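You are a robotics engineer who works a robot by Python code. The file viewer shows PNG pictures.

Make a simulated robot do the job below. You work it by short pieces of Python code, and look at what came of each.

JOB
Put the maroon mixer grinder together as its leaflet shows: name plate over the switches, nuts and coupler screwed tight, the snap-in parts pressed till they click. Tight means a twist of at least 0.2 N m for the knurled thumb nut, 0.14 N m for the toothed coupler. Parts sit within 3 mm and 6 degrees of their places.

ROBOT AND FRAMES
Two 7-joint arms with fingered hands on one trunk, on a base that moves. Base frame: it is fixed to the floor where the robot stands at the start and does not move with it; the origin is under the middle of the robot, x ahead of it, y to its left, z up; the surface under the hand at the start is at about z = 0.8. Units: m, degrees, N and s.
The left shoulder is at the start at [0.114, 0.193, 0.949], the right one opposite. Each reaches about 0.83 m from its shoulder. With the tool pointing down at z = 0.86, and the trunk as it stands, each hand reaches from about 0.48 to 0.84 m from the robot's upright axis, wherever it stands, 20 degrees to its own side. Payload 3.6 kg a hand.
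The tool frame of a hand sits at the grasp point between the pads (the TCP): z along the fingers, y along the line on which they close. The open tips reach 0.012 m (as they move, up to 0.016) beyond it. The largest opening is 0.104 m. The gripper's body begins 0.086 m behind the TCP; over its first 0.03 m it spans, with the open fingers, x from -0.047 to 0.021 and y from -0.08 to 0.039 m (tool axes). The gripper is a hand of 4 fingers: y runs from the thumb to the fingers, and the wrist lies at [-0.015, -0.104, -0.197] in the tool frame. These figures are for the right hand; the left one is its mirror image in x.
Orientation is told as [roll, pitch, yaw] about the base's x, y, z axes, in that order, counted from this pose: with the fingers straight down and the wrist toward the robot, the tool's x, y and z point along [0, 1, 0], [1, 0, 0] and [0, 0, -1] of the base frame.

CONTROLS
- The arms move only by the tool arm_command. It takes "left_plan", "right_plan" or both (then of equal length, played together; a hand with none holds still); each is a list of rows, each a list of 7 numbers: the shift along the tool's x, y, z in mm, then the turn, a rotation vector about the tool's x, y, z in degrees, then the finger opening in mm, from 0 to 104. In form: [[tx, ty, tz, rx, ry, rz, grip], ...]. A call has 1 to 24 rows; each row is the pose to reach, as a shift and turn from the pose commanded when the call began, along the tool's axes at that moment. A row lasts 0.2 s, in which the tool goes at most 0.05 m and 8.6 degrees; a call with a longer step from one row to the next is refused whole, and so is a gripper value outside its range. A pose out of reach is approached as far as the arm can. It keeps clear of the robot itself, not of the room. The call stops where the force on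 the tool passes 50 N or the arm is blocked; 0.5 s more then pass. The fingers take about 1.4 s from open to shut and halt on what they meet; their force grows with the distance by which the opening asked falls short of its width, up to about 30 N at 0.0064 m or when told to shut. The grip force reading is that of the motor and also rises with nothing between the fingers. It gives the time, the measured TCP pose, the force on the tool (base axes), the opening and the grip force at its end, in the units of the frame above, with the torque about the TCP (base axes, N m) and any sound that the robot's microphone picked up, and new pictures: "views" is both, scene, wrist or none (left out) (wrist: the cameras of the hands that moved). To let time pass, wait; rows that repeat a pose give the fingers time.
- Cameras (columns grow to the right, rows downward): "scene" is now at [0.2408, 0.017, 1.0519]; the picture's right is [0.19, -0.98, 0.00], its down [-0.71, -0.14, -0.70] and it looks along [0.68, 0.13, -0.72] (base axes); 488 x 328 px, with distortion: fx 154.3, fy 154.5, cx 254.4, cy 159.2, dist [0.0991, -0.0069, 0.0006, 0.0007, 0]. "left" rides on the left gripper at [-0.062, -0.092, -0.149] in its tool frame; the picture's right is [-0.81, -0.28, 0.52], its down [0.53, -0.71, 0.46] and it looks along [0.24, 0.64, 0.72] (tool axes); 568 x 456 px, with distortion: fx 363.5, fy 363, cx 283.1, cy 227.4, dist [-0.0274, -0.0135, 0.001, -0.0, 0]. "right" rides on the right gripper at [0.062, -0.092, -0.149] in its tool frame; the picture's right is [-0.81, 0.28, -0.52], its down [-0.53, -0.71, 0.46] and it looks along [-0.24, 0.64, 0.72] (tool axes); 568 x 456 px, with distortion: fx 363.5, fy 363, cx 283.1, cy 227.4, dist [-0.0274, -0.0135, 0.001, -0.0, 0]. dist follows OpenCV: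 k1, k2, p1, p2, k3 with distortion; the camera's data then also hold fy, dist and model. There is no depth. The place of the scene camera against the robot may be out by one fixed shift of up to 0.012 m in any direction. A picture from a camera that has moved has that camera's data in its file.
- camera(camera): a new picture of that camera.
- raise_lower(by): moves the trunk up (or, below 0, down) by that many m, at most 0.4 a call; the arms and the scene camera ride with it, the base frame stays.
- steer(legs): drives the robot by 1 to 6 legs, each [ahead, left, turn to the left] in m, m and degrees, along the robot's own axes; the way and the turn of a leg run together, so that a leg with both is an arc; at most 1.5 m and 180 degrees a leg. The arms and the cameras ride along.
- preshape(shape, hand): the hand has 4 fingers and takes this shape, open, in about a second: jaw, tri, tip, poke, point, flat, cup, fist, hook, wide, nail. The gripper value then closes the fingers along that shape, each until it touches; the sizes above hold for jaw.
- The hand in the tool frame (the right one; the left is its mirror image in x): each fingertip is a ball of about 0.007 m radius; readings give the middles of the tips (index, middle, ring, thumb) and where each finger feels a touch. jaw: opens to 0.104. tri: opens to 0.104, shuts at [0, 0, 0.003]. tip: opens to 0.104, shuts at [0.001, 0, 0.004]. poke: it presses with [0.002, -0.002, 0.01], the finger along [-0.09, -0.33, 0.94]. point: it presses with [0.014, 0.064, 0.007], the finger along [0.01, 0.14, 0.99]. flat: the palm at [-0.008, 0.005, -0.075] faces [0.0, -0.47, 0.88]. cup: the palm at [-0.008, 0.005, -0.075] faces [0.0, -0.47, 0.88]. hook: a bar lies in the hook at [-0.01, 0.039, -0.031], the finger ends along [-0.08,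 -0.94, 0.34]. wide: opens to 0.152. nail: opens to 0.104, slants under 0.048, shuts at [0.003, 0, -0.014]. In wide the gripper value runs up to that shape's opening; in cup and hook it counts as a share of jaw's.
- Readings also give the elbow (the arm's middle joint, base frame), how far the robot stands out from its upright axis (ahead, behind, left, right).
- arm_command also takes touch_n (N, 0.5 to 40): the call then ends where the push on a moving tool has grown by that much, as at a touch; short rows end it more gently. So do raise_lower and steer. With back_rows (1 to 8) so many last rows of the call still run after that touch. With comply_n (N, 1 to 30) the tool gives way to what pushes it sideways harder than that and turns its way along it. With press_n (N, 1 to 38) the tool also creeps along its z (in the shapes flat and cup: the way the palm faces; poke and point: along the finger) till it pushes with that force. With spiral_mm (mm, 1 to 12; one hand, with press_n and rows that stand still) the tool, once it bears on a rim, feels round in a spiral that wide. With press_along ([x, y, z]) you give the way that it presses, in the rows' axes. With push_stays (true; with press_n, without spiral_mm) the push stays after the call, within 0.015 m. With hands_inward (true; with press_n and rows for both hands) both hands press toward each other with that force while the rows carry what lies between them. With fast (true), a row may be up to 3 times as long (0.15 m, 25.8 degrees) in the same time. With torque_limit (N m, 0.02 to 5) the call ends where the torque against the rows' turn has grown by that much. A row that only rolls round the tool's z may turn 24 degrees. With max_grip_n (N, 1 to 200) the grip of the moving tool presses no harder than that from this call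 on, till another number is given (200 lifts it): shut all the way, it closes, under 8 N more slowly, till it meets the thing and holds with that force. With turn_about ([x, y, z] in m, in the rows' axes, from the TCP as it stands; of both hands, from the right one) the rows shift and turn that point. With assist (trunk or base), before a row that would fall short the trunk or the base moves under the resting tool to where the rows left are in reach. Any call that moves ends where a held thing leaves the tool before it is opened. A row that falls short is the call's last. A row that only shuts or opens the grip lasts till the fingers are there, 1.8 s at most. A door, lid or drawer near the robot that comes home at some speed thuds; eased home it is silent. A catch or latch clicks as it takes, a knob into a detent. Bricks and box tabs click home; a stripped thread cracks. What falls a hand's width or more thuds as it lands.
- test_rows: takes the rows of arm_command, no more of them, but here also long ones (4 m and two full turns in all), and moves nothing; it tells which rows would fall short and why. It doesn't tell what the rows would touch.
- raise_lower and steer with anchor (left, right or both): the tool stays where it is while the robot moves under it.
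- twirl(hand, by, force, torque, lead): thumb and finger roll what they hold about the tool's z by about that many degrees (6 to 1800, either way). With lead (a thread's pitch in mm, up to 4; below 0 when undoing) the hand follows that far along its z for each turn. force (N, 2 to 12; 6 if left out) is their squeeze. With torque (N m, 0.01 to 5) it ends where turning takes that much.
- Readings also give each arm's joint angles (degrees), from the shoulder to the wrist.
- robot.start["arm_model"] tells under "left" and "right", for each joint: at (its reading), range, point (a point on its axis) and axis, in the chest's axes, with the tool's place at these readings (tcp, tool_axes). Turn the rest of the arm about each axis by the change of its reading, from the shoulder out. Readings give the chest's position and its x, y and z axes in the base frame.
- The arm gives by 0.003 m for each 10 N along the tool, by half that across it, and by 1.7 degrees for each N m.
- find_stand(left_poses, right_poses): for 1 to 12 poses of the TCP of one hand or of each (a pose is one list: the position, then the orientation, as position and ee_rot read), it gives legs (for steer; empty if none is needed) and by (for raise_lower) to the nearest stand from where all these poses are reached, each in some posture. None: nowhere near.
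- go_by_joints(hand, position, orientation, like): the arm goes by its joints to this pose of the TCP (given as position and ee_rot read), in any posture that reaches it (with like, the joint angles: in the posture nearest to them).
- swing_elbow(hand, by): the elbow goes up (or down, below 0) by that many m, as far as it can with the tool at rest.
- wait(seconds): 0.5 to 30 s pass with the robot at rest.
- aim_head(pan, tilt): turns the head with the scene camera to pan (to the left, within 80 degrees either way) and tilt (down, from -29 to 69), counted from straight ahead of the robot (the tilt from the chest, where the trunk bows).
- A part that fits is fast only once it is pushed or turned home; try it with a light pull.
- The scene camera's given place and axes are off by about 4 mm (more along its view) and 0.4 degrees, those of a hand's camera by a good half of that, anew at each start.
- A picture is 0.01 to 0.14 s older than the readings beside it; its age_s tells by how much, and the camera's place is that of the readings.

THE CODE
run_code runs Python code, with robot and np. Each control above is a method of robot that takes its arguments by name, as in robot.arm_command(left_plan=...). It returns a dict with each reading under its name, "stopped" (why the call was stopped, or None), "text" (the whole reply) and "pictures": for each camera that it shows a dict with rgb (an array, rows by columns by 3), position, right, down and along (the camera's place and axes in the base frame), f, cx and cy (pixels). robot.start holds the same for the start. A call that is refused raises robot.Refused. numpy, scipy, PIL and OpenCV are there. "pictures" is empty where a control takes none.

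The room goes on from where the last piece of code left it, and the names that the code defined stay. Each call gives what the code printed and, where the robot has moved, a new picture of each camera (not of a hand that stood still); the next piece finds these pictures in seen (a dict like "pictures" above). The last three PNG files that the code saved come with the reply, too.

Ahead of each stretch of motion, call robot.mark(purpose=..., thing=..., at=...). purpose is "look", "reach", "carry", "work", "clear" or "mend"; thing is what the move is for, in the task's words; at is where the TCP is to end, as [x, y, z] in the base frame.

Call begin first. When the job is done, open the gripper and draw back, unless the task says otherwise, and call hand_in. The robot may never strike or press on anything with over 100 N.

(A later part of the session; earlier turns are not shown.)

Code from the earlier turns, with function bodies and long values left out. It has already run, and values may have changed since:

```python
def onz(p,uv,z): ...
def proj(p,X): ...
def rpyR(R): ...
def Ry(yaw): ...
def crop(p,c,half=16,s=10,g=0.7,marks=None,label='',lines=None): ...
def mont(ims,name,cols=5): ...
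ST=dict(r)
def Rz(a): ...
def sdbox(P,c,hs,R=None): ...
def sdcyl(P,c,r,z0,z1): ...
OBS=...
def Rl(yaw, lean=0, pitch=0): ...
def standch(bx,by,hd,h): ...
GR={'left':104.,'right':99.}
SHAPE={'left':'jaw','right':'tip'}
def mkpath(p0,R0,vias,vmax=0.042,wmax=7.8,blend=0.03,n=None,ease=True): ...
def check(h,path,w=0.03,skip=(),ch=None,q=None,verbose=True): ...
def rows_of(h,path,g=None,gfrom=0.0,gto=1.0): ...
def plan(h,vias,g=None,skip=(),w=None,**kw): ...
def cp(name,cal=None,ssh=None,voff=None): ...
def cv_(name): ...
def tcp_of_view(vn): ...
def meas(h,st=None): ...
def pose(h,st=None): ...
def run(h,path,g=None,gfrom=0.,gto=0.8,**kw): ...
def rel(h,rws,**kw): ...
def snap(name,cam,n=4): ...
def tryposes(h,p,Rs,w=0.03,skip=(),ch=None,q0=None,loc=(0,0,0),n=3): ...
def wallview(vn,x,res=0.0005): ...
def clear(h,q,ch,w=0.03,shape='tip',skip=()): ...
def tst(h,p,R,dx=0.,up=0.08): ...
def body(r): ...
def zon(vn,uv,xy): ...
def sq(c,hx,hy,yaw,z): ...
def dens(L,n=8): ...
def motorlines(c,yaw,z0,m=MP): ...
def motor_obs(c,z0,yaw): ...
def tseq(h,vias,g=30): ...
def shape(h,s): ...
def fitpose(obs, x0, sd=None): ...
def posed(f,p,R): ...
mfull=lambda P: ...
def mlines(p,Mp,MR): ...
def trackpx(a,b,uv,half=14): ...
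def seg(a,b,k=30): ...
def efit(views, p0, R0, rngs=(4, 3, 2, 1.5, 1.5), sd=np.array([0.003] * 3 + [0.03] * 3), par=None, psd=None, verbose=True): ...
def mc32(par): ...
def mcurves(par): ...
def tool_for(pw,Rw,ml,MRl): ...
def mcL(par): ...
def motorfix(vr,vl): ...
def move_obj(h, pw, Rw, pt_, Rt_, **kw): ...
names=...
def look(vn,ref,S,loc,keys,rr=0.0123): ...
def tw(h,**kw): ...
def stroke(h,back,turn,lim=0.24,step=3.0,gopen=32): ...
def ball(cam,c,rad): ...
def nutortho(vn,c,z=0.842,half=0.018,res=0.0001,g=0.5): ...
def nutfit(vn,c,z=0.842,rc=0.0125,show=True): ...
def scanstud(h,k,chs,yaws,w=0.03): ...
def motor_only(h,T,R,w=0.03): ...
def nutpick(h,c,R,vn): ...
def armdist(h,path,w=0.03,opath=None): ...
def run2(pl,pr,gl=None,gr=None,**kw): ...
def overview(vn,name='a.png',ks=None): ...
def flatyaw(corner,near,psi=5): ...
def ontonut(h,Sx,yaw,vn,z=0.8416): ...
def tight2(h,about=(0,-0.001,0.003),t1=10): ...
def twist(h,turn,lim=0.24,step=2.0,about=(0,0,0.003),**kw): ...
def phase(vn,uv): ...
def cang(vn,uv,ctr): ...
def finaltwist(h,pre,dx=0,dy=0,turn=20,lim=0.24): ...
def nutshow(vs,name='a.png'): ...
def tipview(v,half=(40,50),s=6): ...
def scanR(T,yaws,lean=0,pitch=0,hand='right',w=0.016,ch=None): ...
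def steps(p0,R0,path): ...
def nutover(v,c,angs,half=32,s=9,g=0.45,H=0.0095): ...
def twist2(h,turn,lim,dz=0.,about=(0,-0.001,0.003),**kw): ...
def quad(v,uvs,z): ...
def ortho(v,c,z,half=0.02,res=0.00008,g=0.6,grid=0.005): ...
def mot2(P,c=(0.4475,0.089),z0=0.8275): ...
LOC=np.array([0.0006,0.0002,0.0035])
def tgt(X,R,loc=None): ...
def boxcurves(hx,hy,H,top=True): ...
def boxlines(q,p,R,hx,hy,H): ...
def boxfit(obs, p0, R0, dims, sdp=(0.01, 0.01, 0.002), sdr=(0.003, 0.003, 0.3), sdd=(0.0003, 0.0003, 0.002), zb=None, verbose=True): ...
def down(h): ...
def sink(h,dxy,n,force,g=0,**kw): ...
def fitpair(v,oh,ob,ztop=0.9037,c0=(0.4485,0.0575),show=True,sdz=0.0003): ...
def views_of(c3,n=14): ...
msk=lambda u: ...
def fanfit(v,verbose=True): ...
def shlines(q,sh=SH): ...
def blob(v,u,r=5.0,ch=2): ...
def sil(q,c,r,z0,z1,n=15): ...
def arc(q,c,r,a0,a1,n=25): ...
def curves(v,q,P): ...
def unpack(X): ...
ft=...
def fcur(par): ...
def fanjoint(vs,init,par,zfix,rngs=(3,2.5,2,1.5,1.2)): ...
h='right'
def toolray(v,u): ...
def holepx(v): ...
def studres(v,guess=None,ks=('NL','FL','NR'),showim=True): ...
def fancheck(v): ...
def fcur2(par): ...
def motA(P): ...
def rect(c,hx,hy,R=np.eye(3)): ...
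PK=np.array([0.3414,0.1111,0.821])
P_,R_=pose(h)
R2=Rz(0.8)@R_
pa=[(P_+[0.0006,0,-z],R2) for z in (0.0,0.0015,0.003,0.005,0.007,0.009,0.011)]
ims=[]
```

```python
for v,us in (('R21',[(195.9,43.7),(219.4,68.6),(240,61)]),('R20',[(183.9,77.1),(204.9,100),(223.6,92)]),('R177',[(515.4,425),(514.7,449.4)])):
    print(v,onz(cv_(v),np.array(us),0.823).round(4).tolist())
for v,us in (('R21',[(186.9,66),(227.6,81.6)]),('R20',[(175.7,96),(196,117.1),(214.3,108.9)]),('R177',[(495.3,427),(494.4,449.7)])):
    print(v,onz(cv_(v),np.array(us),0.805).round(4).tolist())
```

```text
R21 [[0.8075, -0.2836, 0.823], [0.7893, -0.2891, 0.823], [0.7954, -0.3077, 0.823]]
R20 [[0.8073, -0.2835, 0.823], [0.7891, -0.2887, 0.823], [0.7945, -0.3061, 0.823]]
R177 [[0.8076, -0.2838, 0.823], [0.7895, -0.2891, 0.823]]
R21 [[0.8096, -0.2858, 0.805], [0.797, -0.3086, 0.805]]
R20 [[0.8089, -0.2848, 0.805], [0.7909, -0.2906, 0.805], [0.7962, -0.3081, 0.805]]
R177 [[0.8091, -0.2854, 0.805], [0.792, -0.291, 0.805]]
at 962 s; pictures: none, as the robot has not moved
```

```python
RED=np.array([0.8015,-0.2955,0.823]);SHAPE['right']='tip'
OBS['sw']=lambda P:np.minimum(sdbox(P,(0.3414,0.1111,0.8237),(0.015,0.02,0.01)),sdcyl(P,(0.3414,0.1111),0.003,0.83,0.8445))
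for bx,by,hh in ((0.0104,-0.029,0.2),(0.04,-0.029,0.2),(0.06,-0.029,0.2),(0.0104,-0.029,0.12),(0.03,-0.07,0.2)):
    ch=standch(bx,by,0,hh);print('---',bx,by,hh)
    tryposes(h,RED-[0,0,0.004],[(16.5,0,0),(16.5,0,-10),(16.5,0,10),(-73.5,0,0)],0.035,skip=('table','red'),loc=LOC,ch=ch,n=2)
    tryposes(h,(0.341,0.041,0.828),[(0,0,0),(90,0,0)],0.035,skip=('table',),loc=LOC,ch=ch,n=2)
SHAPE['right']='tri'
print(robot.start['arm_model']['right'].keys() if hasattr(robot.start['arm_model']['right'],'keys') else '')
print([j['range'] for j in robot.start['arm_model']['right']['joints']] if 'joints' in robot.start['arm_model']['right'] else robot.start['arm_model']['right'])
```

```text
--- 0.0104 -0.029 0.2
(16.5, 0, 0) err 31 13 [(0.029, 'side', 13), (0.05, 'cup', 25)] [ 114.   24. -118.   35.  -80.   25. -172.]
(16.5, 0, -10) err 21 10 [(0.032, 'side', 13), (0.049, 'cup', 25)] [ 106.   28.  -95.   39. -100.   22. -172.]
(16.5, 0, 10) err 40 17 [(0.032, 'side', 13), (0.053, 'cup', 25)] [ 113.   22. -110.   31.  -87.   35. -172.]
(-73.5, 0, 0) err 68 6 [(0.012, 'side', 13), (0.037, 'coup', 5)] [ 108.   10.  -94.   24. -130.   72.  -82.]
(0, 0, 0) err 0 0 [(0.011, 'nNR', 1), (0.013, 'motor', 0)] [ 101.    7. -103.  128. -147.  109.  -62.]
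(90, 0, 0) err 0 0 [(0.019, 'sw', 0), (0.02, 'motor', 3)] [ 131.   19. -127.  122. -120.   21. -150.]
--- 0.04 -0.029 0.2
(16.5, 0, 0) err 22 10 [(0.025, 'side', 13), (0.029, 'cup', 25)] [ 116.   28. -117.   42.  -81.   27. -172.]
(16.5, 0, -10) err 14 7 [(0.021, 'side', 13), (0.024, 'cup', 25)] [ 113.   32. -113.   46.  -85.   17. -172.]
(16.5, 0, 10) err 31 14 [(0.025, 'side', 13), (0.035, 'cup', 25)] [ 116.   24. -117.   37.  -81.   36. -172.]
(-73.5, 0, 0) err 50 4 [(0.013, 'side', 13), (0.035, 'coup', 5)] [ 107.   -1.  -88.    2. -133.   69.  -92.]
(0, 0, 0) err 0 0 [(0.011, 'nNR', 1), (0.013, 'motor', 0)] [  99.    4. -105.  131. -147.  114.  -58.]
(90, 0, 0) err 0 0 [(0.019, 'sw', 0), (0.02, 'motor', 3)] [ 128.   20. -125.  127. -130.   27. -142.]
--- 0.06 -0.029 0.2
(16.5, 0, 0) err 17 8 [(0.013, 'cup', 25), (0.019, 'side', 13)] [ 110.   33. -100.   46.  -95.   34. -172.]
(16.5, 0, -10) err 11 5 [(0.014, 'cup', 25), (0.022, 'side', 13)] [ 114.   35. -115.   51.  -84.   17. -172.]
(16.5, 0, 10) err 25 12 [(0.019, 'side', 13), (0.02, 'cup', 25)] [ 116.   28. -112.   40.  -85.   39. -172.]
(-73.5, 0, 0) err 34 3 [(0.015, 'side', 13), (0.036, 'coup', 5)] [ 107.    6.  -88.   17. -134.   75.  -87.]
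(0, 0, 0) err 0 0 [(0.011, 'nNR', 1), (0.013, 'motor', 0)] [ 101.    1. -108.  132. -144.  115.  -51.]
(90, 0, 0) err 0 0 [(0.019, 'sw', 0), (0.02, 'motor', 3)] [ 126.   20. -124.  131. -135.   31. -137.]
--- 0.0104 -0.029 0.12
(16.5, 0, 0) err 19 11 [(0.02, 'side', 13), (0.026, 'cup', 25)] [ 125.   30. -108.   44.  -87.   37. -172.]
(16.5, 0, -10) err 16 7 [(0.018, 'side', 13), (0.024, 'cup', 25)] [ 125.   34. -112.   49.  -84.   26. -172.]
(16.5, 0, 10) err 32 15 [(0.02, 'side', 13), (0.034, 'cup', 25)] [ 127.   26. -114.   39.  -81.   44. -172.]
(-73.5, 0, 0) err 48 4 [(0.012, 'side', 13), (0.033, 'coup', 5)] [ 119.   -1.  -84.    2. -136.   75.  -97.]
(0, 0, 0) err 0 0 [(0.011, 'nNR', 1), (0.013, 'motor', 0)] [ 117.    3.  -95.  135. -129.  115.  -55.]
(90, 0, 0) err 0 0 [(0.019, 'sw', 0), (0.02, 'motor', 3)] [ 130.   28. -105.  130. -104.   41. -162.]
--- 0.03 -0.07 0.2
(16.5, 0, 0) err 20 9 [(0.021, 'cup', 25), (0.021, 'side', 13)] [ 109.   24.  -99.   37.  -95.   33. -172.]
(16.5, 0, -10) err 12 6 [(0.019, 'cup', 25), (0.022, 'side', 13)] [ 112.   26. -112.   41.  -85.   19. -172.]
(16.5, 0, 10) err 31 13 [(0.028, 'side', 13), (0.034, 'cup', 25)] [ 115.   19. -116.   33.  -80.   37. -172.]
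(-73.5, 0, 0) err 60 4 [(0.011, 'side', 13), (0.04, 'coup', 5)] [ 107.   -3.  -89.    4. -133.   71.  -89.]
(0, 0, 0) err 0 0 [(0.011, 'nNR', 1), (0.013, 'motor', 0)] [  99.   -2. -103.  122. -146.  112.  -60.]
(90, 0, 0) err 0 0 [(0.019, 'sw', 0), (0.02, 'motor', 3)] [ 126.   14. -121.  121. -124.   28. -144.]
dict_keys(['at', 'range', 'point', 'axis', 'slides', 'tcp', 'tool_axes'])
{'at': [167.1, 44.24, -63.45, 106.14, -82.61, 115.16, -116.54], 'range': [[-66.0, 170.0], [-23.0, 147.0], [-147.0, 147.0], [2.0, 144.0], [-164.0, 164.0], [-115.0, 115.0], [-172.0, 172.0]], 'point': [[0.02, -0.1246, 0.0], [0.02, -0.1926, 0.0], [0.035, -0.2579, 0.0654], [0.0613, -0.3916, 0.2385], [0.033, -0.3313, 0.3086], [-0.0315, -0.1728, 0.4038], [0.0223, -0.1727, 0.3921]], 'axis': [[0.0, -1.0, 0.0], [0.9748, 0.0, -0.2232], [0.1599, -0.6976, 0.6984], [-0.9416, -0.3202, -0.1043], [-0.3291, 0.8096, 0.486], [-0.1917, 0.4467, -0.8739], [0.9768, 0.0004, -0.214]], 'slides': [False, False, False, False, False, False, False], 'tcp': [0.1763, -0.1577, 0.3222], 'tool_axes': [[-0.0005, 1.0, -0.0001], [0.7588, 0.0004, 0.6513], [0.6513, 0.0003, -0.7588]]}
at 962 s; pictures: none, as the robot has not moved
```

```python
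def P6(T,R): return [float(x) for x in np.r_[T,rpyR(R)]]
for yp in (16.5,10,5):
  for yq in (0,90):
    Rp=Ry(yp);Rq=Ry(yq+yp-16.5)
    r=robot.find_stand(right_poses=[P6(tgt(RED-[0,0,0.004],Rp),Rp),P6(tgt(RED+[0,0,0.05],Rp),Rp),P6(tgt((0.341,0.041,0.828),Rq),Rq)])
    print(yp,yq,r['text'][:200].replace('\n',' | '))
SHAPE['right']='tip'
for bx,by,hd in ((0.0104,-0.029,0),(0.05,-0.029,0),(0.05,-0.10,0),(0.03,-0.12,0)):
    ch=standch(bx,by,hd,0.2);print('---',bx,by,hd)
    tryposes(h,RED-[0,0,0.004],[(16.5,0,0),(16.5,10,0),(16.5,20,0),(16.5,-10,0),(5,0,0),(0,0,0)],0.035,skip=('table','red'),loc=LOC,ch=ch,n=2)
SHAPE['right']='tri'
```

```text
16.5 0 legs: [[0.0, -0.225, 0.0], [0.0, 0.0, 60.0]] | by: -0.1
16.5 90 legs: [[0.0, -0.225, 0.0], [0.0, 0.0, 60.0]] | by: -0.1
10 0 legs: [[0.0, -0.225, 0.0], [0.0, 0.0, 60.0]] | by: -0.1
10 90 legs: [[0.0, -0.225, 0.0], [0.0, 0.0, 60.0]] | by: -0.1
5 0 legs: [[0.0, -0.225, 0.0], [0.0, 0.0, 60.0]] | by: -0.1
5 90 legs: [[0.0, -0.15, 0.0], [0.0, 0.0, 30.0]] | by: -0.2
--- 0.0104 -0.029 0
(16.5, 0, 0) err 31 13 [(0.029, 'side', 13), (0.05, 'cup', 25)] [ 114.   24. -118.   35.  -80.   25. -172.]
(16.5, 10, 0) err 36 17 [(0.023, 'side', 13), (0.041, 'cup', 25)] [ 109.   28.  -99.   37.  -88.   29. -172.]
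(16.5, 20, 0) err 45 22 [(0.008, 'side', 13), (0.037, 'cup', 25)] [ 101.   31.  -75.   38.  -99.   36. -172.]
(16.5, -10, 0) err 22 9 [(0.039, 'side', 13), (0.053, 'wall', 13)] [ 114.   20. -121.   31.  -85.   26. -172.]
(5, 0, 0) err 24 7 [(0.03, 'side', 13), (0.053, 'coup', 5)] [ 109.   19. -101.   24.  -89.   32. -172.]
(0, 0, 0) err 21 5 [(0.026, 'side', 13), (0.051, 'wall', 1)] [ 108.   16.  -98.   18.  -90.   34. -172.]
--- 0.05 -0.029 0
(16.5, 0, 0) err 18 9 [(0.024, 'cup', 25), (0.027, 'side', 13)] [ 108.   31.  -95.   44.  -99.   34. -172.]
(16.5, 10, 0) err 26 14 [(0.013, 'cup', 25), (0.014, 'side', 13)] [ 113.   33. -108.   46.  -81.   29. -172.]
(16.5, 20, 0) err 34 19 [(-0.0, 'side', 13), (0.008, 'cup', 25)] [  99.   36.  -73.   46.  -98.   39. -172.]
(16.5, -10, 0) err 10 5 [(0.034, 'side', 13), (0.035, 'wall', 13)] [ 117.   25. -123.   41.  -83.   27. -172.]
(5, 0, 0) err 6 2 [(0.025, 'cup', 25), (0.025, 'side', 13)] [ 109.   25.  -99.   33.  -90.   36. -172.]
(0, 0, 0) err 1 0 [(0.02, 'side', 13), (0.027, 'cup', 25)] [ 109.   21.  -97.   26.  -90.   39. -172.]
--- 0.05 -0.1 0
(16.5, 0, 0) err 10 5 [(0.004, 'cup', 25), (0.022, 'side', 13)] [ 113.   22. -110.   40.  -84.   32. -172.]
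(16.5, 10, 0) err 21 10 [(-0.013, 'cup', 25), (0.007, 'side', 13)] [ 105.   27.  -86.   42.  -97.   38. -172.]
(16.5, 20, 0) err 29 14 [(-0.016, 'cup', 25), (-0.009, 'side', 13)] [ 106.   30.  -91.   43.  -83.   34. -172.]
(16.5, -10, 0) err 2 1 [(0.028, 'wall', 13), (0.033, 'cup', 25)] [ 113.   17. -112.   36.  -90.   34. -172.]
(5, 0, 0) err 0 0 [(0.015, 'cup', 25), (0.022, 'side', 13)] [ 108.   17.  -92.   29.  -98.   40. -168.]
(0, 0, 0) err 0 0 [(0.02, 'side', 13), (0.025, 'cup', 25)] [ 108.   17.  -92.   31. -105.   42. -158.]
--- 0.03 -0.12 0
(16.5, 0, 0) err 16 7 [(0.015, 'cup', 25), (0.025, 'side', 13)] [ 113.   17. -112.   33.  -81.   31. -172.]
(16.5, 10, 0) err 24 11 [(-0.002, 'cup', 25), (0.011, 'side', 13)] [ 105.   22.  -85.   36.  -98.   37. -172.]
(16.5, 20, 0) err 29 14 [(-0.002, 'cup', 25), (0.01, 'side', 13)] [ 108.   24.  -96.   39.  -79.   32. -172.]
(16.5, -10, 0) err 9 3 [(0.037, 'wall', 13), (0.04, 'side', 13)] [ 112.   12. -112.   29.  -90.   33. -172.]
(5, 0, 0) err 7 2 [(0.023, 'cup', 25), (0.023, 'side', 13)] [ 108.    9.  -98.   18.  -90.   38. -172.]
(0, 0, 0) err 14 1 [(0.017, 'side', 13), (0.031, 'cup', 25)] [ 107.    1.  -92.    2.  -90.   40. -172.]
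at 962 s; pictures: scene
```

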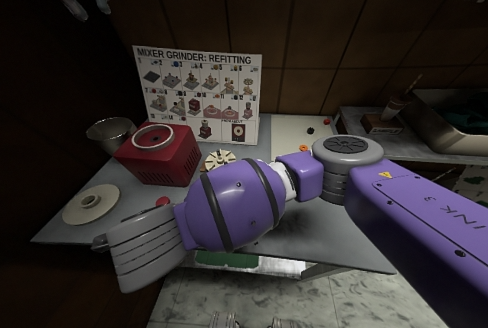

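```python
SHAPE['right']='tip'
for ln in (-15,-25):
  for yq in (0,90):
    Rp=Rl(14,ln);Rq=Rl(yq-2.5,ln)
    r=robot.find_stand(right_poses=[P6(tgt(RED-[0,0,0.004],Rp),Rp),P6(tgt(RED+[0,0,0.05],Rp),Rp),P6(tgt((0.341,0.041,0.828),Rq),Rq)])
    print(ln,yq,r['text'][:200].replace('\n',' | '))
for bx,by,hh in ((0.0104,-0.029,0.2),(0.04,-0.029,0.2),(0.06,-0.029,0.2),(0.06,-0.06,0.2),(0.0104,-0.029,0.12)):
    ch=standch(bx,by,0,hh);print('---',bx,by,hh)
    tryposes(h,RED-[0,0,0.004],[(14,-12,0),(14,-18,0),(14,-25,0)],0.035,skip=('table','red'),loc=LOC,ch=ch,n=2)
    tryposes(h,(0.341,0.041,0.828),[(-2,-15,0),(88,-15,0)],0.035,skip=('table',),loc=LOC,ch=ch,n=2)
SHAPE['right']='tri'
```

```text
-15 0 legs: [[0.0, -0.075, 0.0], [0.0, 0.0, 30.0]] | by: -0.2
-15 90 legs: [[0.0, -0.15, 0.0], [0.0, 0.0, 30.0]] | by: -0.2
-25 0 legs: [[0.0, -0.075, 0.0], [0.0, 0.0, 30.0]] | by: -0.2
-25 90 legs: [[0.0, -0.15, 0.0], [0.0, 0.0, 30.0]] | by: -0.2
--- 0.0104 -0.029 0.2
(14, -12, 0) err 20 7 [(0.04, 'side', 13), (0.052, 'wall', 1)] [ 114.   17. -123.   28.  -83.   27. -172.]
(14, -18, 0) err 17 5 [(0.049, 'wall', 13), (0.05, 'side', 13)] [ 112.   15. -121.   25.  -90.   28. -172.]
(14, -25, 0) err 13 3 [(0.045, 'wall', 13), (0.052, 'coup', 6)] [ 111.   11. -126.   21.  -90.   29. -172.]
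(-2, -15, 0) err 0 0 [(0.011, 'nNR', 1), (0.013, 'motor', 0)] [ 107.   -5. -107.  117. -132.  115.  -62.]
(88, -15, 0) err 0 0 [(0.019, 'sw', 0), (0.035, 'motor', 0)] [ 127.   18. -125.  131. -153.   41. -128.]
--- 0.04 -0.029 0.2
(14, -12, 0) err 8 3 [(0.037, 'wall', 13), (0.042, 'side', 13)] [ 114.   22. -115.   36.  -90.   31. -172.]
(14, -18, 0) err 3 1 [(0.032, 'wall', 13), (0.046, 'side', 13)] [ 114.   18. -120.   32.  -90.   31. -172.]
(14, -25, 0) err 0 0 [(0.03, 'wall', 13), (0.05, 'side', 4)] [ 110.   18. -104.   32. -114.   38. -168.]
(-2, -15, 0) err 0 0 [(0.011, 'nNR', 1), (0.013, 'motor', 0)] [ 110.   -9. -110.  120. -126.  114.  -53.]
(88, -15, 0) err 0 0 [(0.019, 'sw', 0), (0.035, 'motor', 0)] [ 126.   17. -126.  136. -157.   47. -123.]
--- 0.06 -0.029 0.2
(14, -12, 0) err 1 1 [(0.028, 'wall', 13), (0.04, 'side', 13)] [ 115.   25. -115.   41.  -90.   32. -172.]
(14, -18, 0) err 0 0 [(0.028, 'wall', 13), (0.045, 'side', 13)] [ 111.   26. -104.   44. -110.   38. -165.]
(14, -25, 0) err 0 0 [(0.03, 'wall', 13), (0.05, 'side', 4)] [ 112.   25. -107.   47. -121.   40. -156.]
(-2, -15, 0) err 0 0 [(0.011, 'nNR', 1), (0.013, 'motor', 0)] [ 111.  -12. -112.  121. -123.  115.  -48.]
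(88, -15, 0) err 0 0 [(0.019, 'sw', 0), (0.035, 'motor', 0)] [ 125.   15. -126.  139. -159.   51. -120.]
--- 0.06 -0.06 0.2
(14, -12, 0) err 0 0 [(0.027, 'wall', 13), (0.039, 'side', 13)] [ 110.   24. -101.   41. -104.   38. -169.]
(14, -18, 0) err 0 0 [(0.028, 'wall', 13), (0.045, 'side', 13)] [ 111.   23. -104.   45. -114.   40. -160.]
(14, -25, 0) err 0 0 [(0.03, 'wall', 13), (0.05, 'side', 4)] [ 112.   22. -107.   48. -124.   43. -153.]
(-2, -15, 0) err 0 0 [(0.011, 'nNR', 1), (0.013, 'motor', 0)] [ 111.  -17. -111.  115. -122.  113.  -50.]
(88, -15, 0) err 0 0 [(0.019, 'sw', 0), (0.035, 'motor', 0)] [ 124.    9. -123.  135. -155.   52. -120.]
--- 0.0104 -0.029 0.12
(14, -12, 0) err 10 5 [(0.035, 'side', 13), (0.038, 'wall', 13)] [ 129.   23. -122.   39.  -83.   36. -172.]
(14, -18, 0) err 4 2 [(0.034, 'wall', 13), (0.047, 'side', 13)] [ 127.   21. -119.   38.  -90.   38. -172.]
(14, -25, 0) err 0 0 [(0.03, 'wall', 13), (0.05, 'side', 4)] [ 123.   19. -106.   36. -108.   44. -172.]
(-2, -15, 0) err 0 0 [(0.011, 'nNR', 1), (0.013, 'motor', 0)] [ 127.   -8. -100.  123. -113.  115.  -54.]
(88, -15, 0) err 0 0 [(0.019, 'sw', 0), (0.035, 'motor', 0)] [ 134.   24. -109.  140. -133.   50. -140.]
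at 962 s; pictures: scene
```

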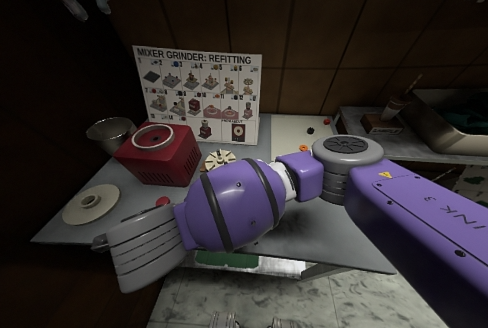

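```python
robot.mark(purpose='clear',thing='white rotary switch',at=[0.42,-0.13,0.92])
r=rel(h,[[0,0,0.8,0,0,0,40]])
P_,R_=pose(h)
vias=[(P_+[-0.002,0,0.035],R_),(np.array([0.335,-0.02,0.89]),Rl(2,-3)),(np.array([0.44,-0.14,0.92]),Rl(8,-8))]
pa=plan(h,vias,40,skip=('table',),blend=0.04);print([p.round(3).tolist() for p,_ in pa])
```

```text
t 964.0 right [0.3418, 0.1132, 0.8337] [-0.2, 0.1, -1.7] F [0.3, -0.2, -0.7] T [0.02, 0.01, 0.02] w 0.0389 gf 0.1 q [99, -7, -100, 114, -144, 112, -63] el [ 0.37 -0.16  1.03]
   est [0.3418 0.1132 0.8332] [-0.16  0.07 -1.72]
check right 10 rows; unreach [] clear [(0.01, 'sw', 'row0', 's12'), (0.018, 'motor', 'row0', 's0'), (0.021, 'nNL', 'row0', 's0')] q [ 120.   47.  -97.  139. -132.   90.  -96.]
every row is in reach
[[0.341, 0.111, 0.85], [0.339, 0.089, 0.871], [0.338, 0.052, 0.878], [0.336, 0.014, 0.884], [0.342, -0.021, 0.891], [0.363, -0.051, 0.898], [0.387, -0.08, 0.905], [0.412, -0.109, 0.912], [0.431, -0.13, 0.917], [0.44, -0.14, 0.92]]
at 964 s; pictures: scene, right
```

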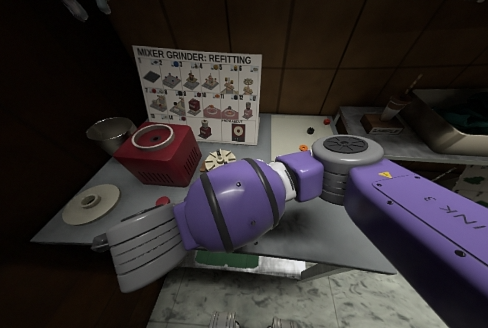

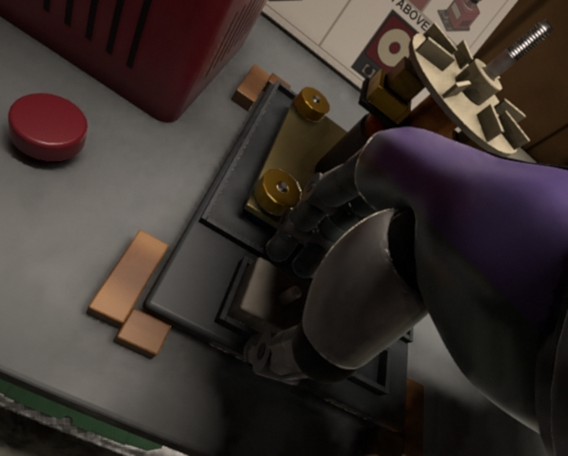

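```python
r=run(h,pa,40)
robot.mark(purpose='reach',thing='red overload switch',at=[0.8015,-0.2955,0.823])
shape(h,'tip')
r=robot.steer(legs=[[0.055,0,0]]);body(r)
Rr=Rl(15,-15)
P_,R_=pose(h)
Th=tgt(RED+[0,0,0.022],Rr)
vias=[(np.array([0.70,-0.25,0.91]),Rl(12,-13)),(Th+[-0.005,0,0.03],Rr),(Th,Rr)]
pa=plan(h,vias,36,skip=('table','red'),blend=0.04);print([p.round(3).tolist() for p,_ in pa])
print(robot.test_rows(right_plan=rows_of(h,pa+[(tgt(RED-[0,0,0.004],Rr),Rr)],36))['text'].split('\n')[0])
```

```text
t 966.5 right [0.4402, -0.1377, 0.921] [-8.1, 0.1, 7.8] F [-0.7, 0.2, 0.2] T [0.0, -0.03, 0.02] w 0.039 gf 0.0 q [134, 44, -112, 139, -130, 82, -89] el [ 0.32 -0.42  1.2 ]
   est [ 0.4401 -0.1387  0.9206] [-8.05  0.05  7.89]
t 967.4 right [0.4397, -0.1375, 0.9209] [-8.1, 0.0, 7.7] F [0.4, -0.1, -0.3] T [0.02, 0.0, -0.05] w 0.095 gf 0.1 q [134, 44, -112, 139, -130, 82, -88] el [ 0.32 -0.42  1.2 ]
[[-0.0002, 0.0537, 0.0036], [-0.0093, -0.0037, -0.0471], [-0.026, -0.0074, -0.0552], [0.0001, -0.0592, 0.0023]]
t 969.0 left [0.572, 0.2519, 1.1902] [-0.3, -0.2, -0.3] F [-0.6, 0.5, 0.6] T [0.0, 0.02, 0.02] w 0.0374 gf 0.1 q [152, 63, -85, 102, 88, -91, 39] el [0.28 0.42 1.24]
t 969.0 right [0.4926, -0.1379, 0.921] [-8.1, 0.0, 7.7] F [-0.3, 0.2, -0.6] T [-0.01, -0.01, 0.02] w 0.0981 gf 0.0 q [134, 44, -112, 139, -130, 82, -88] el [ 0.38 -0.42  1.19]
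[0.0608, -0.0289, 0.2] [0.1193, -0.0299, 1.1549] [0.559, 0.265, 0.524, 0.459] [-0.379, 0.157]
check right 11 rows; unreach [] clear [(0.027, 'wall', 'row10', 's13'), (0.05, 'side', 'row9', 's4'), (0.058, 'cup', 'row10', 's25')] q [ 119.   29. -113.   51. -100.   37. -165.]
every row is in reach
[[0.51, -0.147, 0.92], [0.544, -0.166, 0.918], [0.579, -0.185, 0.916], [0.613, -0.203, 0.915], [0.648, -0.222, 0.913], [0.683, -0.24, 0.911], [0.717, -0.258, 0.904], [0.751, -0.274, 0.893], [0.783, -0.289, 0.88], [0.797, -0.294, 0.861], [0.801, -0.295, 0.849]]
every row is in reach
at 969 s; pictures: scene, right, left
```

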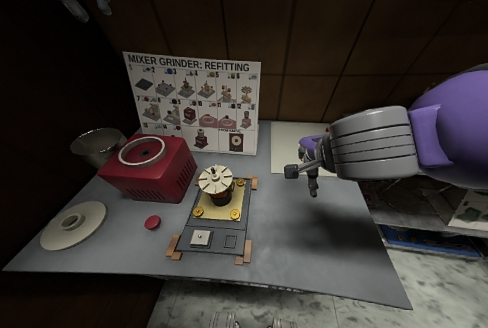

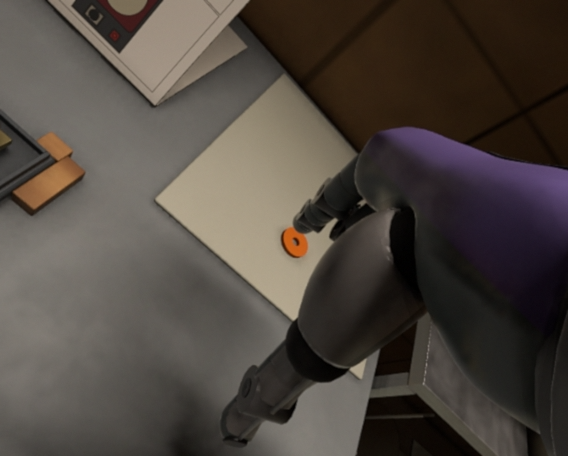

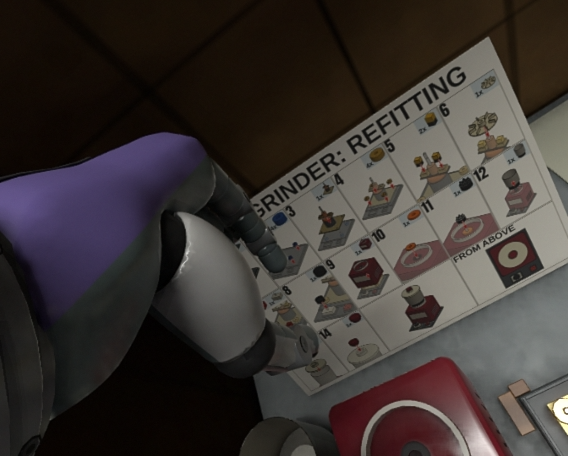

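```python
snap('L42','left',6);snap('S22','scene',6)
r=run(h,pa,34,gto=0.7)
q=snap('R185','right',6)
RR=Rz(16.5);RD=np.array([0.0097,0.0097,0.018])
mont([crop(q,(265,298),(55,55),8,g=0.6,lines=boxlines(q,RED,RR,*RD))],'a.png',1)
```

```text
t 971.7 right [0.8009, -0.2944, 0.8468] [-14.8, -0.1, 15.2] F [0.7, 0.5, 0.6] T [0.01, 0.02, 0.03] w 0.0312 gf 0.0 q [117, 30, -111, 51, -102, 37, -165] el [ 0.42 -0.35  1.13]
   est [ 0.801  -0.2946  0.8473] [-14.86  -0.07  15.14]
at 972 s; pictures: scene, right, a.png
```

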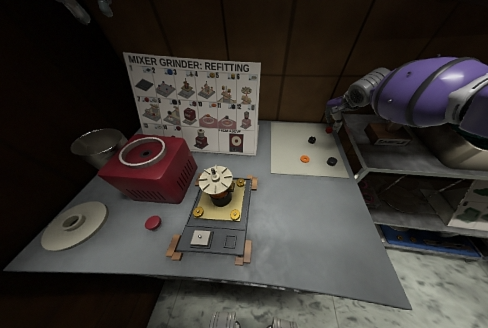

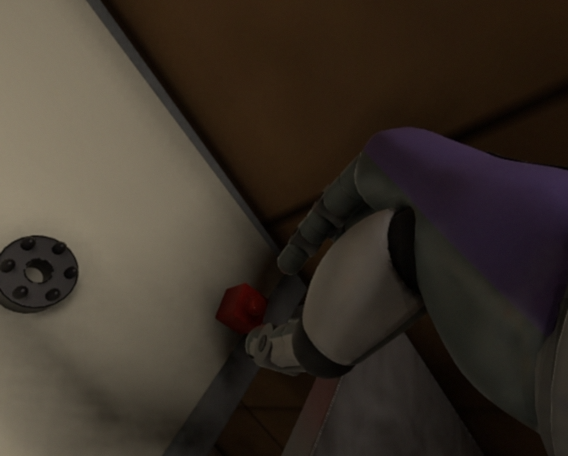

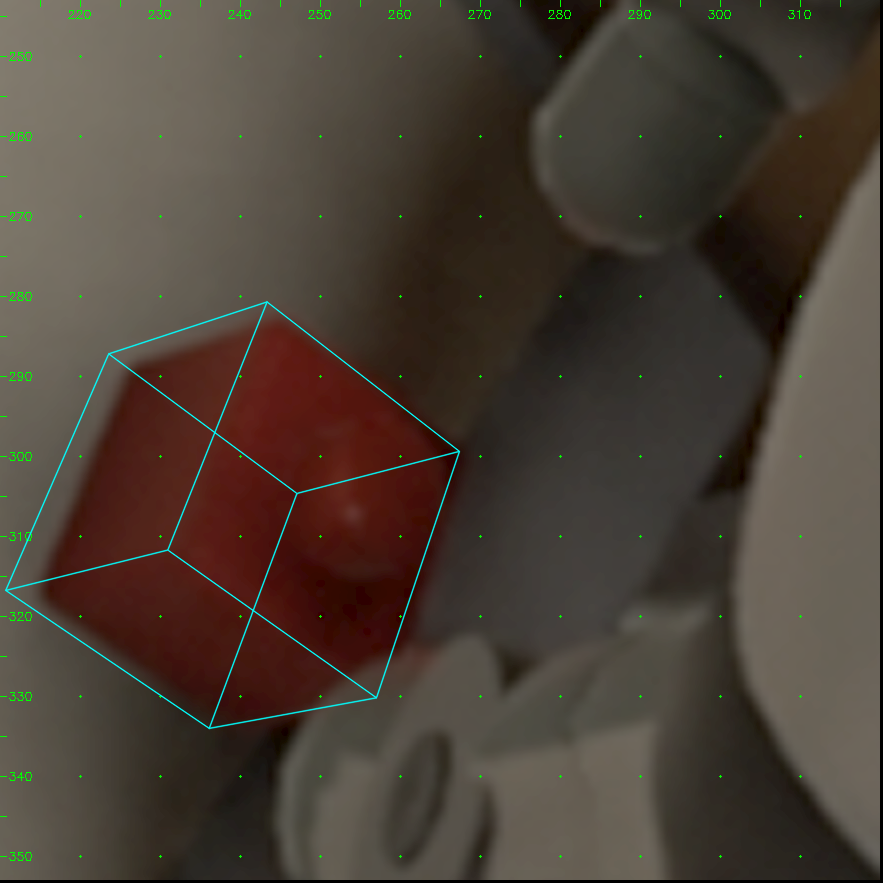

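```python
obs=[(q,[(1,1,0,244.5,282.3),(1,-1,0,267.8,300),(1,1,1,226,288.8),(-1,1,1,214.6,317.8),(-1,1,0,232.3,311.8),(-1,-1,1,238.5,334.5)])]
c,Rb,db=boxfit(obs,RED,RR,RD,sdp=(.004,.004,.002),sdr=(.002,.002,.2),sdd=(.0005,.0005,.002),zb=0.8055)
obs2=[(cv_('R21'),[(1,1,0,195.9,43.7),(-1,1,0,219.4,68.6),(-1,-1,0,240,61),(1,1,1,186.9,66),(-1,-1,1,227.6,81.6)]),(cv_('R20'),[(1,1,0,183.9,77.1),(-1,1,0,204.9,100),(-1,-1,0,223.6,92),(1,1,1,175.7,96),(-1,1,1,196,117.1),(-1,-1,1,214.3,108.9)])]
boxfit(obs2,RED,RR,RD,sdp=(.004,.004,.002),sdr=(.002,.002,.2),sdd=(.0005,.0005,.002),zb=0.8055)
mont([crop(q,(250,305),(45,40),9,g=0.4,lines=boxlines(q,c,Rb,*db))],'a.png',1)
```

```text
box top [ 0.8022 -0.2968  0.8222] rpy [-0.   0.  16.7] dims [19.  18.9 16.7] rms 0.44
box top [ 0.8017 -0.2957  0.8224] rpy [-0.  -0.  17.2] dims [18.9 18.5 16.2] rms 0.40
at 972 s; pictures: a.png
```

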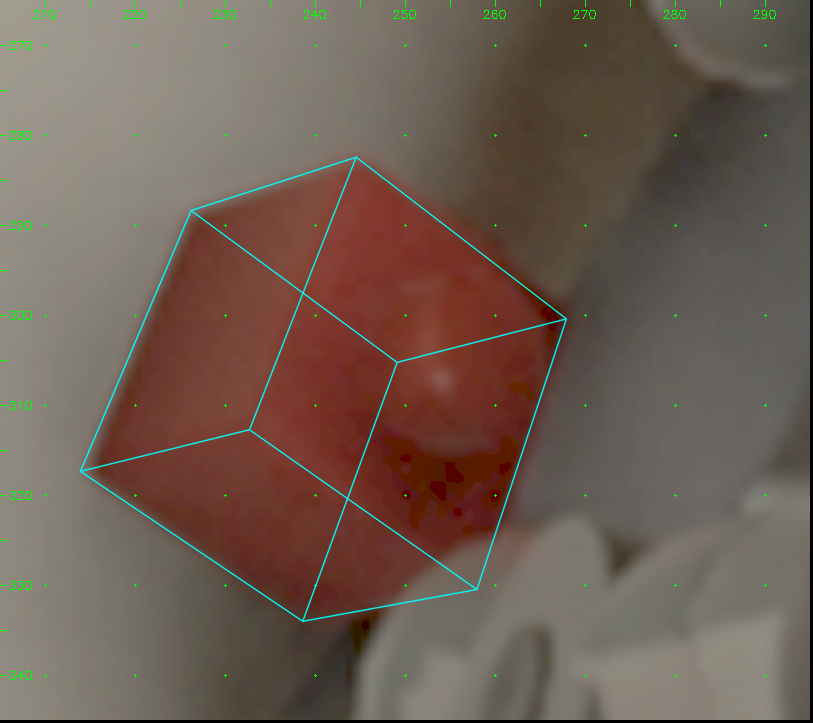

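```python
print(ST['time_s'],pose(h)[0],GR)
RED=np.array([0.8021,-0.2966,0.8225]);Rr=Rl(16,-15)
T=tgt(np.r_[RED[:2],0.819],Rr)
P_,R_=pose(h)
pa=mkpath(P_,R_,[(T,Rr)],vmax=0.010)
print(robot.test_rows(right_plan=rows_of(h,pa,28))['text'].split('\n')[0])
r=run(h,pa,28,touch_n=6)
q=snap('R186','right',6);print(r['right_fingertips'])
P_,R_=tcp_of_view('R186');ft=np.array(r['right_fingertips'])
mont([crop(q,(275,298),(45,45),9,g=0.4,lines=boxlines(q,c,Rb,*db)+[ball(q,P_+R_@ft[k],0.007) for k in (0,3)])],'a.png',1)
```

```text
971.7 [ 0.8015 -0.2946  0.8475] {'left': 35.0, 'right': 34.0}
Traceback (most recent call last):
  File "code370", line 5, in <module>
    pa=mkpath(P_,R_,[(T,Rr)],vmax=0.010)
  File "code15", line 11, in mkpath
    Q=Slerp(s,Rot.from_matrix(np.array(Rs)))(u).as_quat()
                              ~~~~~~~~^^^^
ValueError: setting an array element with a sequence. The requested array has an inhomogeneous shape after 2 dimensions. The detected shape was (2, 3) + inhomogeneous part.
at 972 s; pictures: none, as the robot has not moved
```

```python
print(np.shape(Rr),np.shape(R_),np.shape(T),np.shape(P_));print(Rr);print(R_);print(T)
```

```text
(3,) (3, 3) (3,) (3,)
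[0.0111 0.012  0.0157]
[[-0.2519  0.9653  0.0684]
 [ 0.933   0.261  -0.2476]
 [-0.2569  0.0015 -0.9664]]
[ 0.802  -0.2967  0.8189]
at 972 s; pictures: none, as the robot has not moved
```

```python
REDD=RD.copy();RD=np.array([[0,1,0],[1,0,0],[0,0,-1.]])
print(rpyR(pose(h)[1]),meas(h)[1].round(3),Rl(16,-15).round(3))
import ast,types
gn=set()
for k,f in list(globals().items()):
    if isinstance(f,types.FunctionType) and f.__globals__ is globals():
        def names(co):
            s=set(co.co_names)
            for c_ in co.co_consts:
                if isinstance(c_,types.CodeType): s|=names(c_)
            return s
        gn|={n for n in names(f.__code__) if n in globals() and not isinstance(globals()[n],(types.FunctionType,types.ModuleType,type))}
print(sorted(gn))
```

```text
[-14.887   -0.0851  15.1312] [[-0.253  0.965  0.069]
 [ 0.933  0.262 -0.246]
 [-0.255  0.002 -0.967]] [[-0.266  0.961  0.071]
 [ 0.929  0.276 -0.249]
 [-0.259  0.    -0.966]]
['AM', 'CAL', 'DIST', 'E', 'EST', 'FANL', 'FP', 'FPO', 'GR', 'LOC', 'MM', 'MOT', 'MRl', 'OB', 'OBS', 'PAR', 'PTS', 'RD', 'SH', 'SHAPE', 'SO', 'SSH', 'ST', 'ST_', 'T', 'TC', 'TIES', 'V', 'VOFF', 'VS', 'VSD', 'ZFIX', 'ZT', 'c_', 'dB', 'h', 'hh', 'hp', 'items', 'ml', 'off', 'r_', 'robot', 'x']
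at 972 s; pictures: none, as the robot has not moved
```

```python
RED=np.array([0.8021,-0.2966,0.8225]);Rr=Rl(16,-15)
T=tgt(np.r_[RED[:2],0.819],Rr);print(T)
P_,R_=pose(h)
pa=mkpath(P_,R_,[(T,Rr)],vmax=0.010)
tr=robot.test_rows(right_plan=rows_of(h,pa,28))['text'].split('\n')[0];print(tr)
assert 'every row' in tr
r=run(h,pa,28,touch_n=6)
q=snap('R186','right',6);print(r['right_fingertips'])
P_,R_=tcp_of_view('R186');ft=np.array(r['right_fingertips'])
mont([crop(q,(275,298),(45,45),9,g=0.4,lines=boxlines(q,c,Rb,*db)+[ball(q,P_+R_@ft[k],0.007) for k in (0,3)])],'a.png',1)
```

```text
[ 0.8018 -0.2963  0.8225]
every row is in reach
t 973.2 right [0.8016, -0.2952, 0.8223] [-14.9, 0.0, 15.6] F [0.0, 0.0, -0.2] T [0.02, 0.0, -0.01] w 0.0265 gf 0.0 q [114, 28, -110, 47, -101, 35, -168] el [ 0.42 -0.35  1.11]
   est [ 0.8018 -0.296   0.8225] [-14.97  -0.    15.88]
[[0.0005, 0.0208, 0.0038], [-0.0092, -0.0043, -0.0466], [-0.026, -0.0074, -0.0552], [0.0001, -0.0214, 0.0023]]
at 973 s; pictures: scene, right, a.png
```

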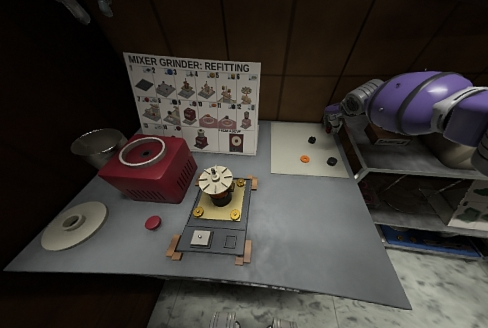

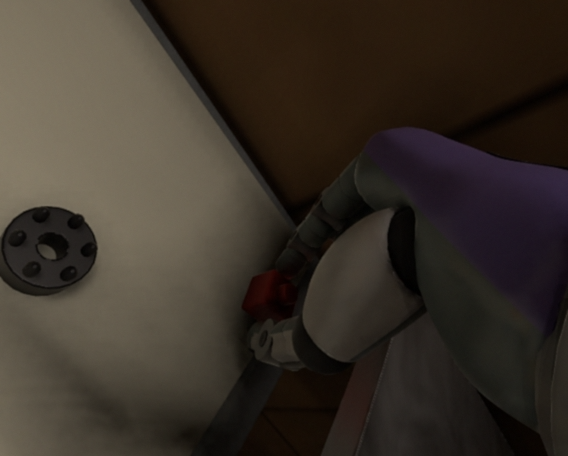

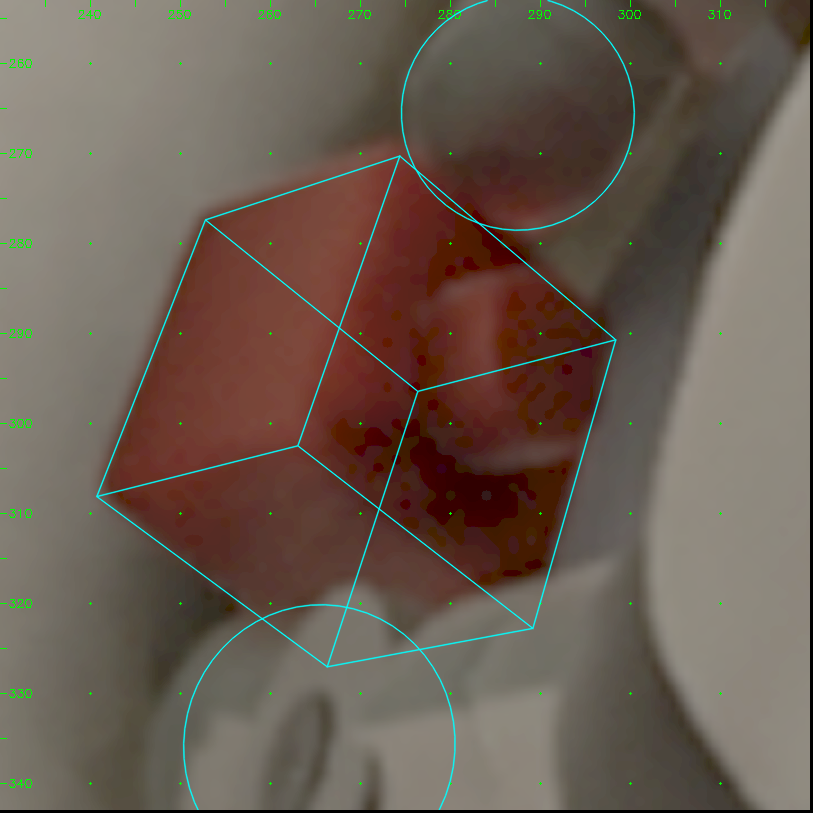

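```python
r=rel(h,[[0,0,0,0,0,0,0]],max_grip_n=12)
q=snap('R187','right',8);print(r['right_fingertips'])
mont([crop(q,(272,298),(40,40),10,g=0.4,lines=boxlines(q,c,Rb,*db))],'a.png',1)
OBS.pop('red',None)
PK2=np.array([0.341,0.041,0.821])
P_,R_=pose(h)
for yq in (-1,89):
    Rq=Rl(yq,-15)
    vias=[(P_+[-0.004,0,0.05],R_),(np.array([0.46,-0.13,0.90]),Rl((16+yq)/2,-15)),(np.array([0.34,-0.03,0.885]),Rq),(tgt(PK2+[0,0,0.0265],Rq),Rq)]
    pa=mkpath(P_,R_,vias,blend=0.04);check(h,pa,0.025,skip=('table',))
    print(yq,robot.test_rows(right_plan=rows_of(h,pa+[(tgt(PK2+[0,0,0.006],Rq),Rq)],0))['text'][:600].split('time_s')[0])
```

```text
t 974.5 right [0.8016, -0.2954, 0.8225] [-14.9, 0.0, 15.6] F [0.7, -0.5, 0.8] T [0.01, -0.04, 0.04] w 0.0136 gf 11.7 q [114, 28, -110, 47, -101, 35, -168] el [ 0.42 -0.35  1.11]
  >> right_touch: [[0.0022, 0.0086, 0.0037], -, -, [0.0006, -0.0108, 0.0033]]
   est [ 0.8019 -0.296   0.8224] [-14.91  -0.01  15.77]
[[0.0036, 0.0126, 0.0039], [-0.0071, -0.0035, -0.0519], [-0.025, -0.0072, -0.0607], [-0.0001, -0.016, 0.0034]]
check right 18 rows; unreach [] clear [(0.018, 'nNR', 'row17', 's0'), (0.024, 'motor', 'row17', 's0'), (0.028, 'wall', 'row0', 's13')] q [ 116.  -14. -110.  124. -117.  113.  -45.]
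-1 right hand would fall short: row 13 (row 13: joint 4 at its end (1 is at the shoulder); short by 0.03 m and 2.0 degrees; another posture of the arm reaches the last pose; with assist the robot looks for a place from which the rows are in reach)
right fingertips at the last pose, as now bent (base frame): [[0.353, 0.041, 0.826], [0.337, 0.045, 0.884], [0.333, 0.031, 0.896], [0.324, 0.039, 0.827]]
check right 19 rows; unreach [(11, 8, 2), (12, 14, 4), (13, 18, 5), (14, 21, 6), (15, 21, 6), (16, 13, 3)] clear [(0.027, 'sw', 'row18', 's0'), (0.028, 'wall', 'row0', 's13'), (0.032, 'nNR', 'row16', 's0')] q [ 139.    6. -132.  142. -163.   46. -102.]
89 right hand would fall short: row 12, 13, 14, 15, 16, 17, 18, 19, 20 (row 12: joint 4 at its end (1 is at the shoulder); short by 0.027 m and 5.0 degrees; another posture of the arm reaches the last pose; with assist the robot looks for a place from which the rows are in reach)
right fingertips at the last pose, as now bent (base frame): [[0.338, 0.052, 0.826], [0.334, 0.036, 0.884], [0.348, 0.032, 0.896], [0.34, 0.023, 0.828]]
at 975 s; pictures: scene, right, a.png
```

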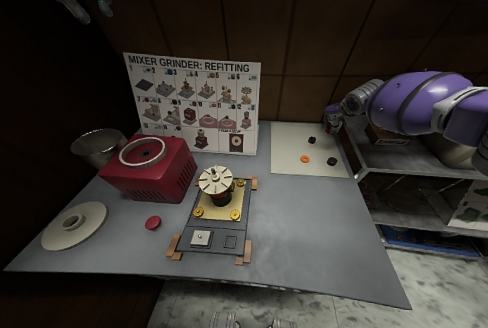

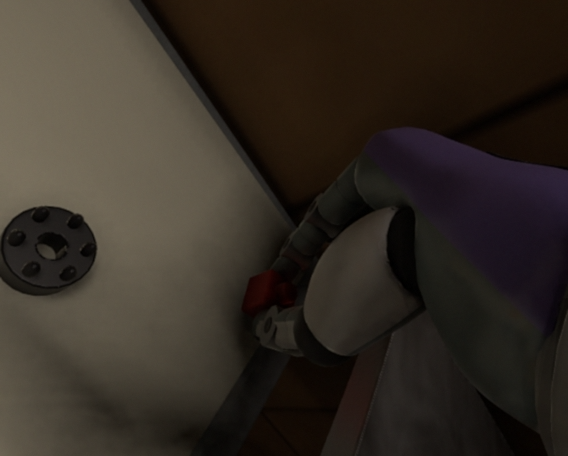

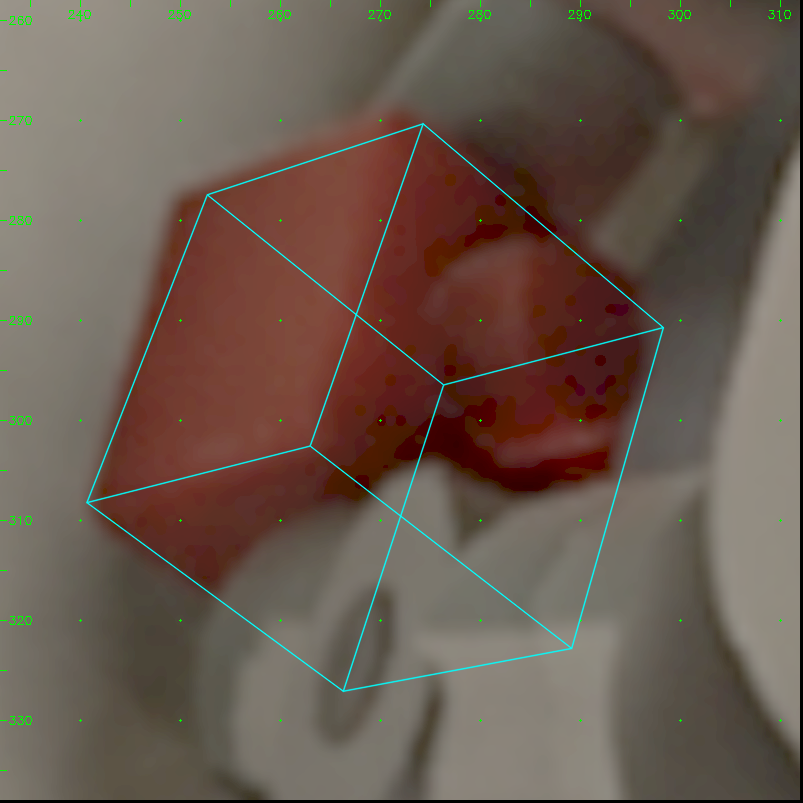

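```python
robot.mark(purpose='carry',thing='red overload switch',at=[0.341,0.041,0.831])
P_,R_=pose(h)
vias=[(P_+[-0.004,0,0.05],R_),(np.array([0.50,-0.14,0.90]),Rl(4,-15))]
pa=plan(h,vias,0,w=0.025,skip=('table',),blend=0.04)
r=run(h,pa,0)
r=robot.steer(legs=[[-0.07,0,0]]);body(r)
q=snap('R188','right',8)
mont([crop(q,(272,298),(40,40),10,g=0.5)],'a.png',1)
```

```text
check right 11 rows; unreach [] clear [(0.028, 'wall', 'row0', 's13'), (0.046, 'coup', 'row3', 's0'), (0.05, 'side', 'row0', 's4')] q [ 131.   36. -114.  135. -132.   90.  -85.]
every row is in reach
t 977.2 right [0.4992, -0.1403, 0.9019] [-15.2, 0.1, 4.1] F [-0.2, -0.2, 0.2] T [0.0, 0.0, -0.03] w 0.0144 gf 12.0 q [132, 36, -114, 136, -131, 90, -85] el [ 0.4  -0.39  1.19]
  >> right_touch: [[0.0019, 0.0085, 0.0043], -, -, [0.0031, -0.0114, 0.0028]]
   est [ 0.4995 -0.1402  0.9012] [-15.13   0.06   4.06]
t 978.6 left [0.503, 0.2511, 1.1907] [-0.3, -0.2, -0.3] F [-0.4, 0.8, 0.0] T [0.04, -0.02, 0.04] w 0.0374 gf 0.1 q [152, 63, -85, 102, 88, -91, 39] el [0.21 0.42 1.24]
t 978.6 right [0.4291, -0.1412, 0.8997] [-15.2, 0.2, 4.1] F [0.0, 0.8, 0.5] T [0.0, -0.02, -0.02] w 0.0143 gf 11.9 q [132, 36, -114, 135, -131, 90, -85] el [ 0.33 -0.38  1.19]
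  >> right_touch: [[0.002, 0.0083, 0.0046], -, -, [0.0025, -0.0114, 0.0032]]
[-0.0092, -0.0291, 0.1] [0.0498, -0.0309, 1.1542] [0.558, 0.265, 0.524, 0.425] [-0.378, 0.158]
at 979 s; pictures: scene, right, left, a.png
```

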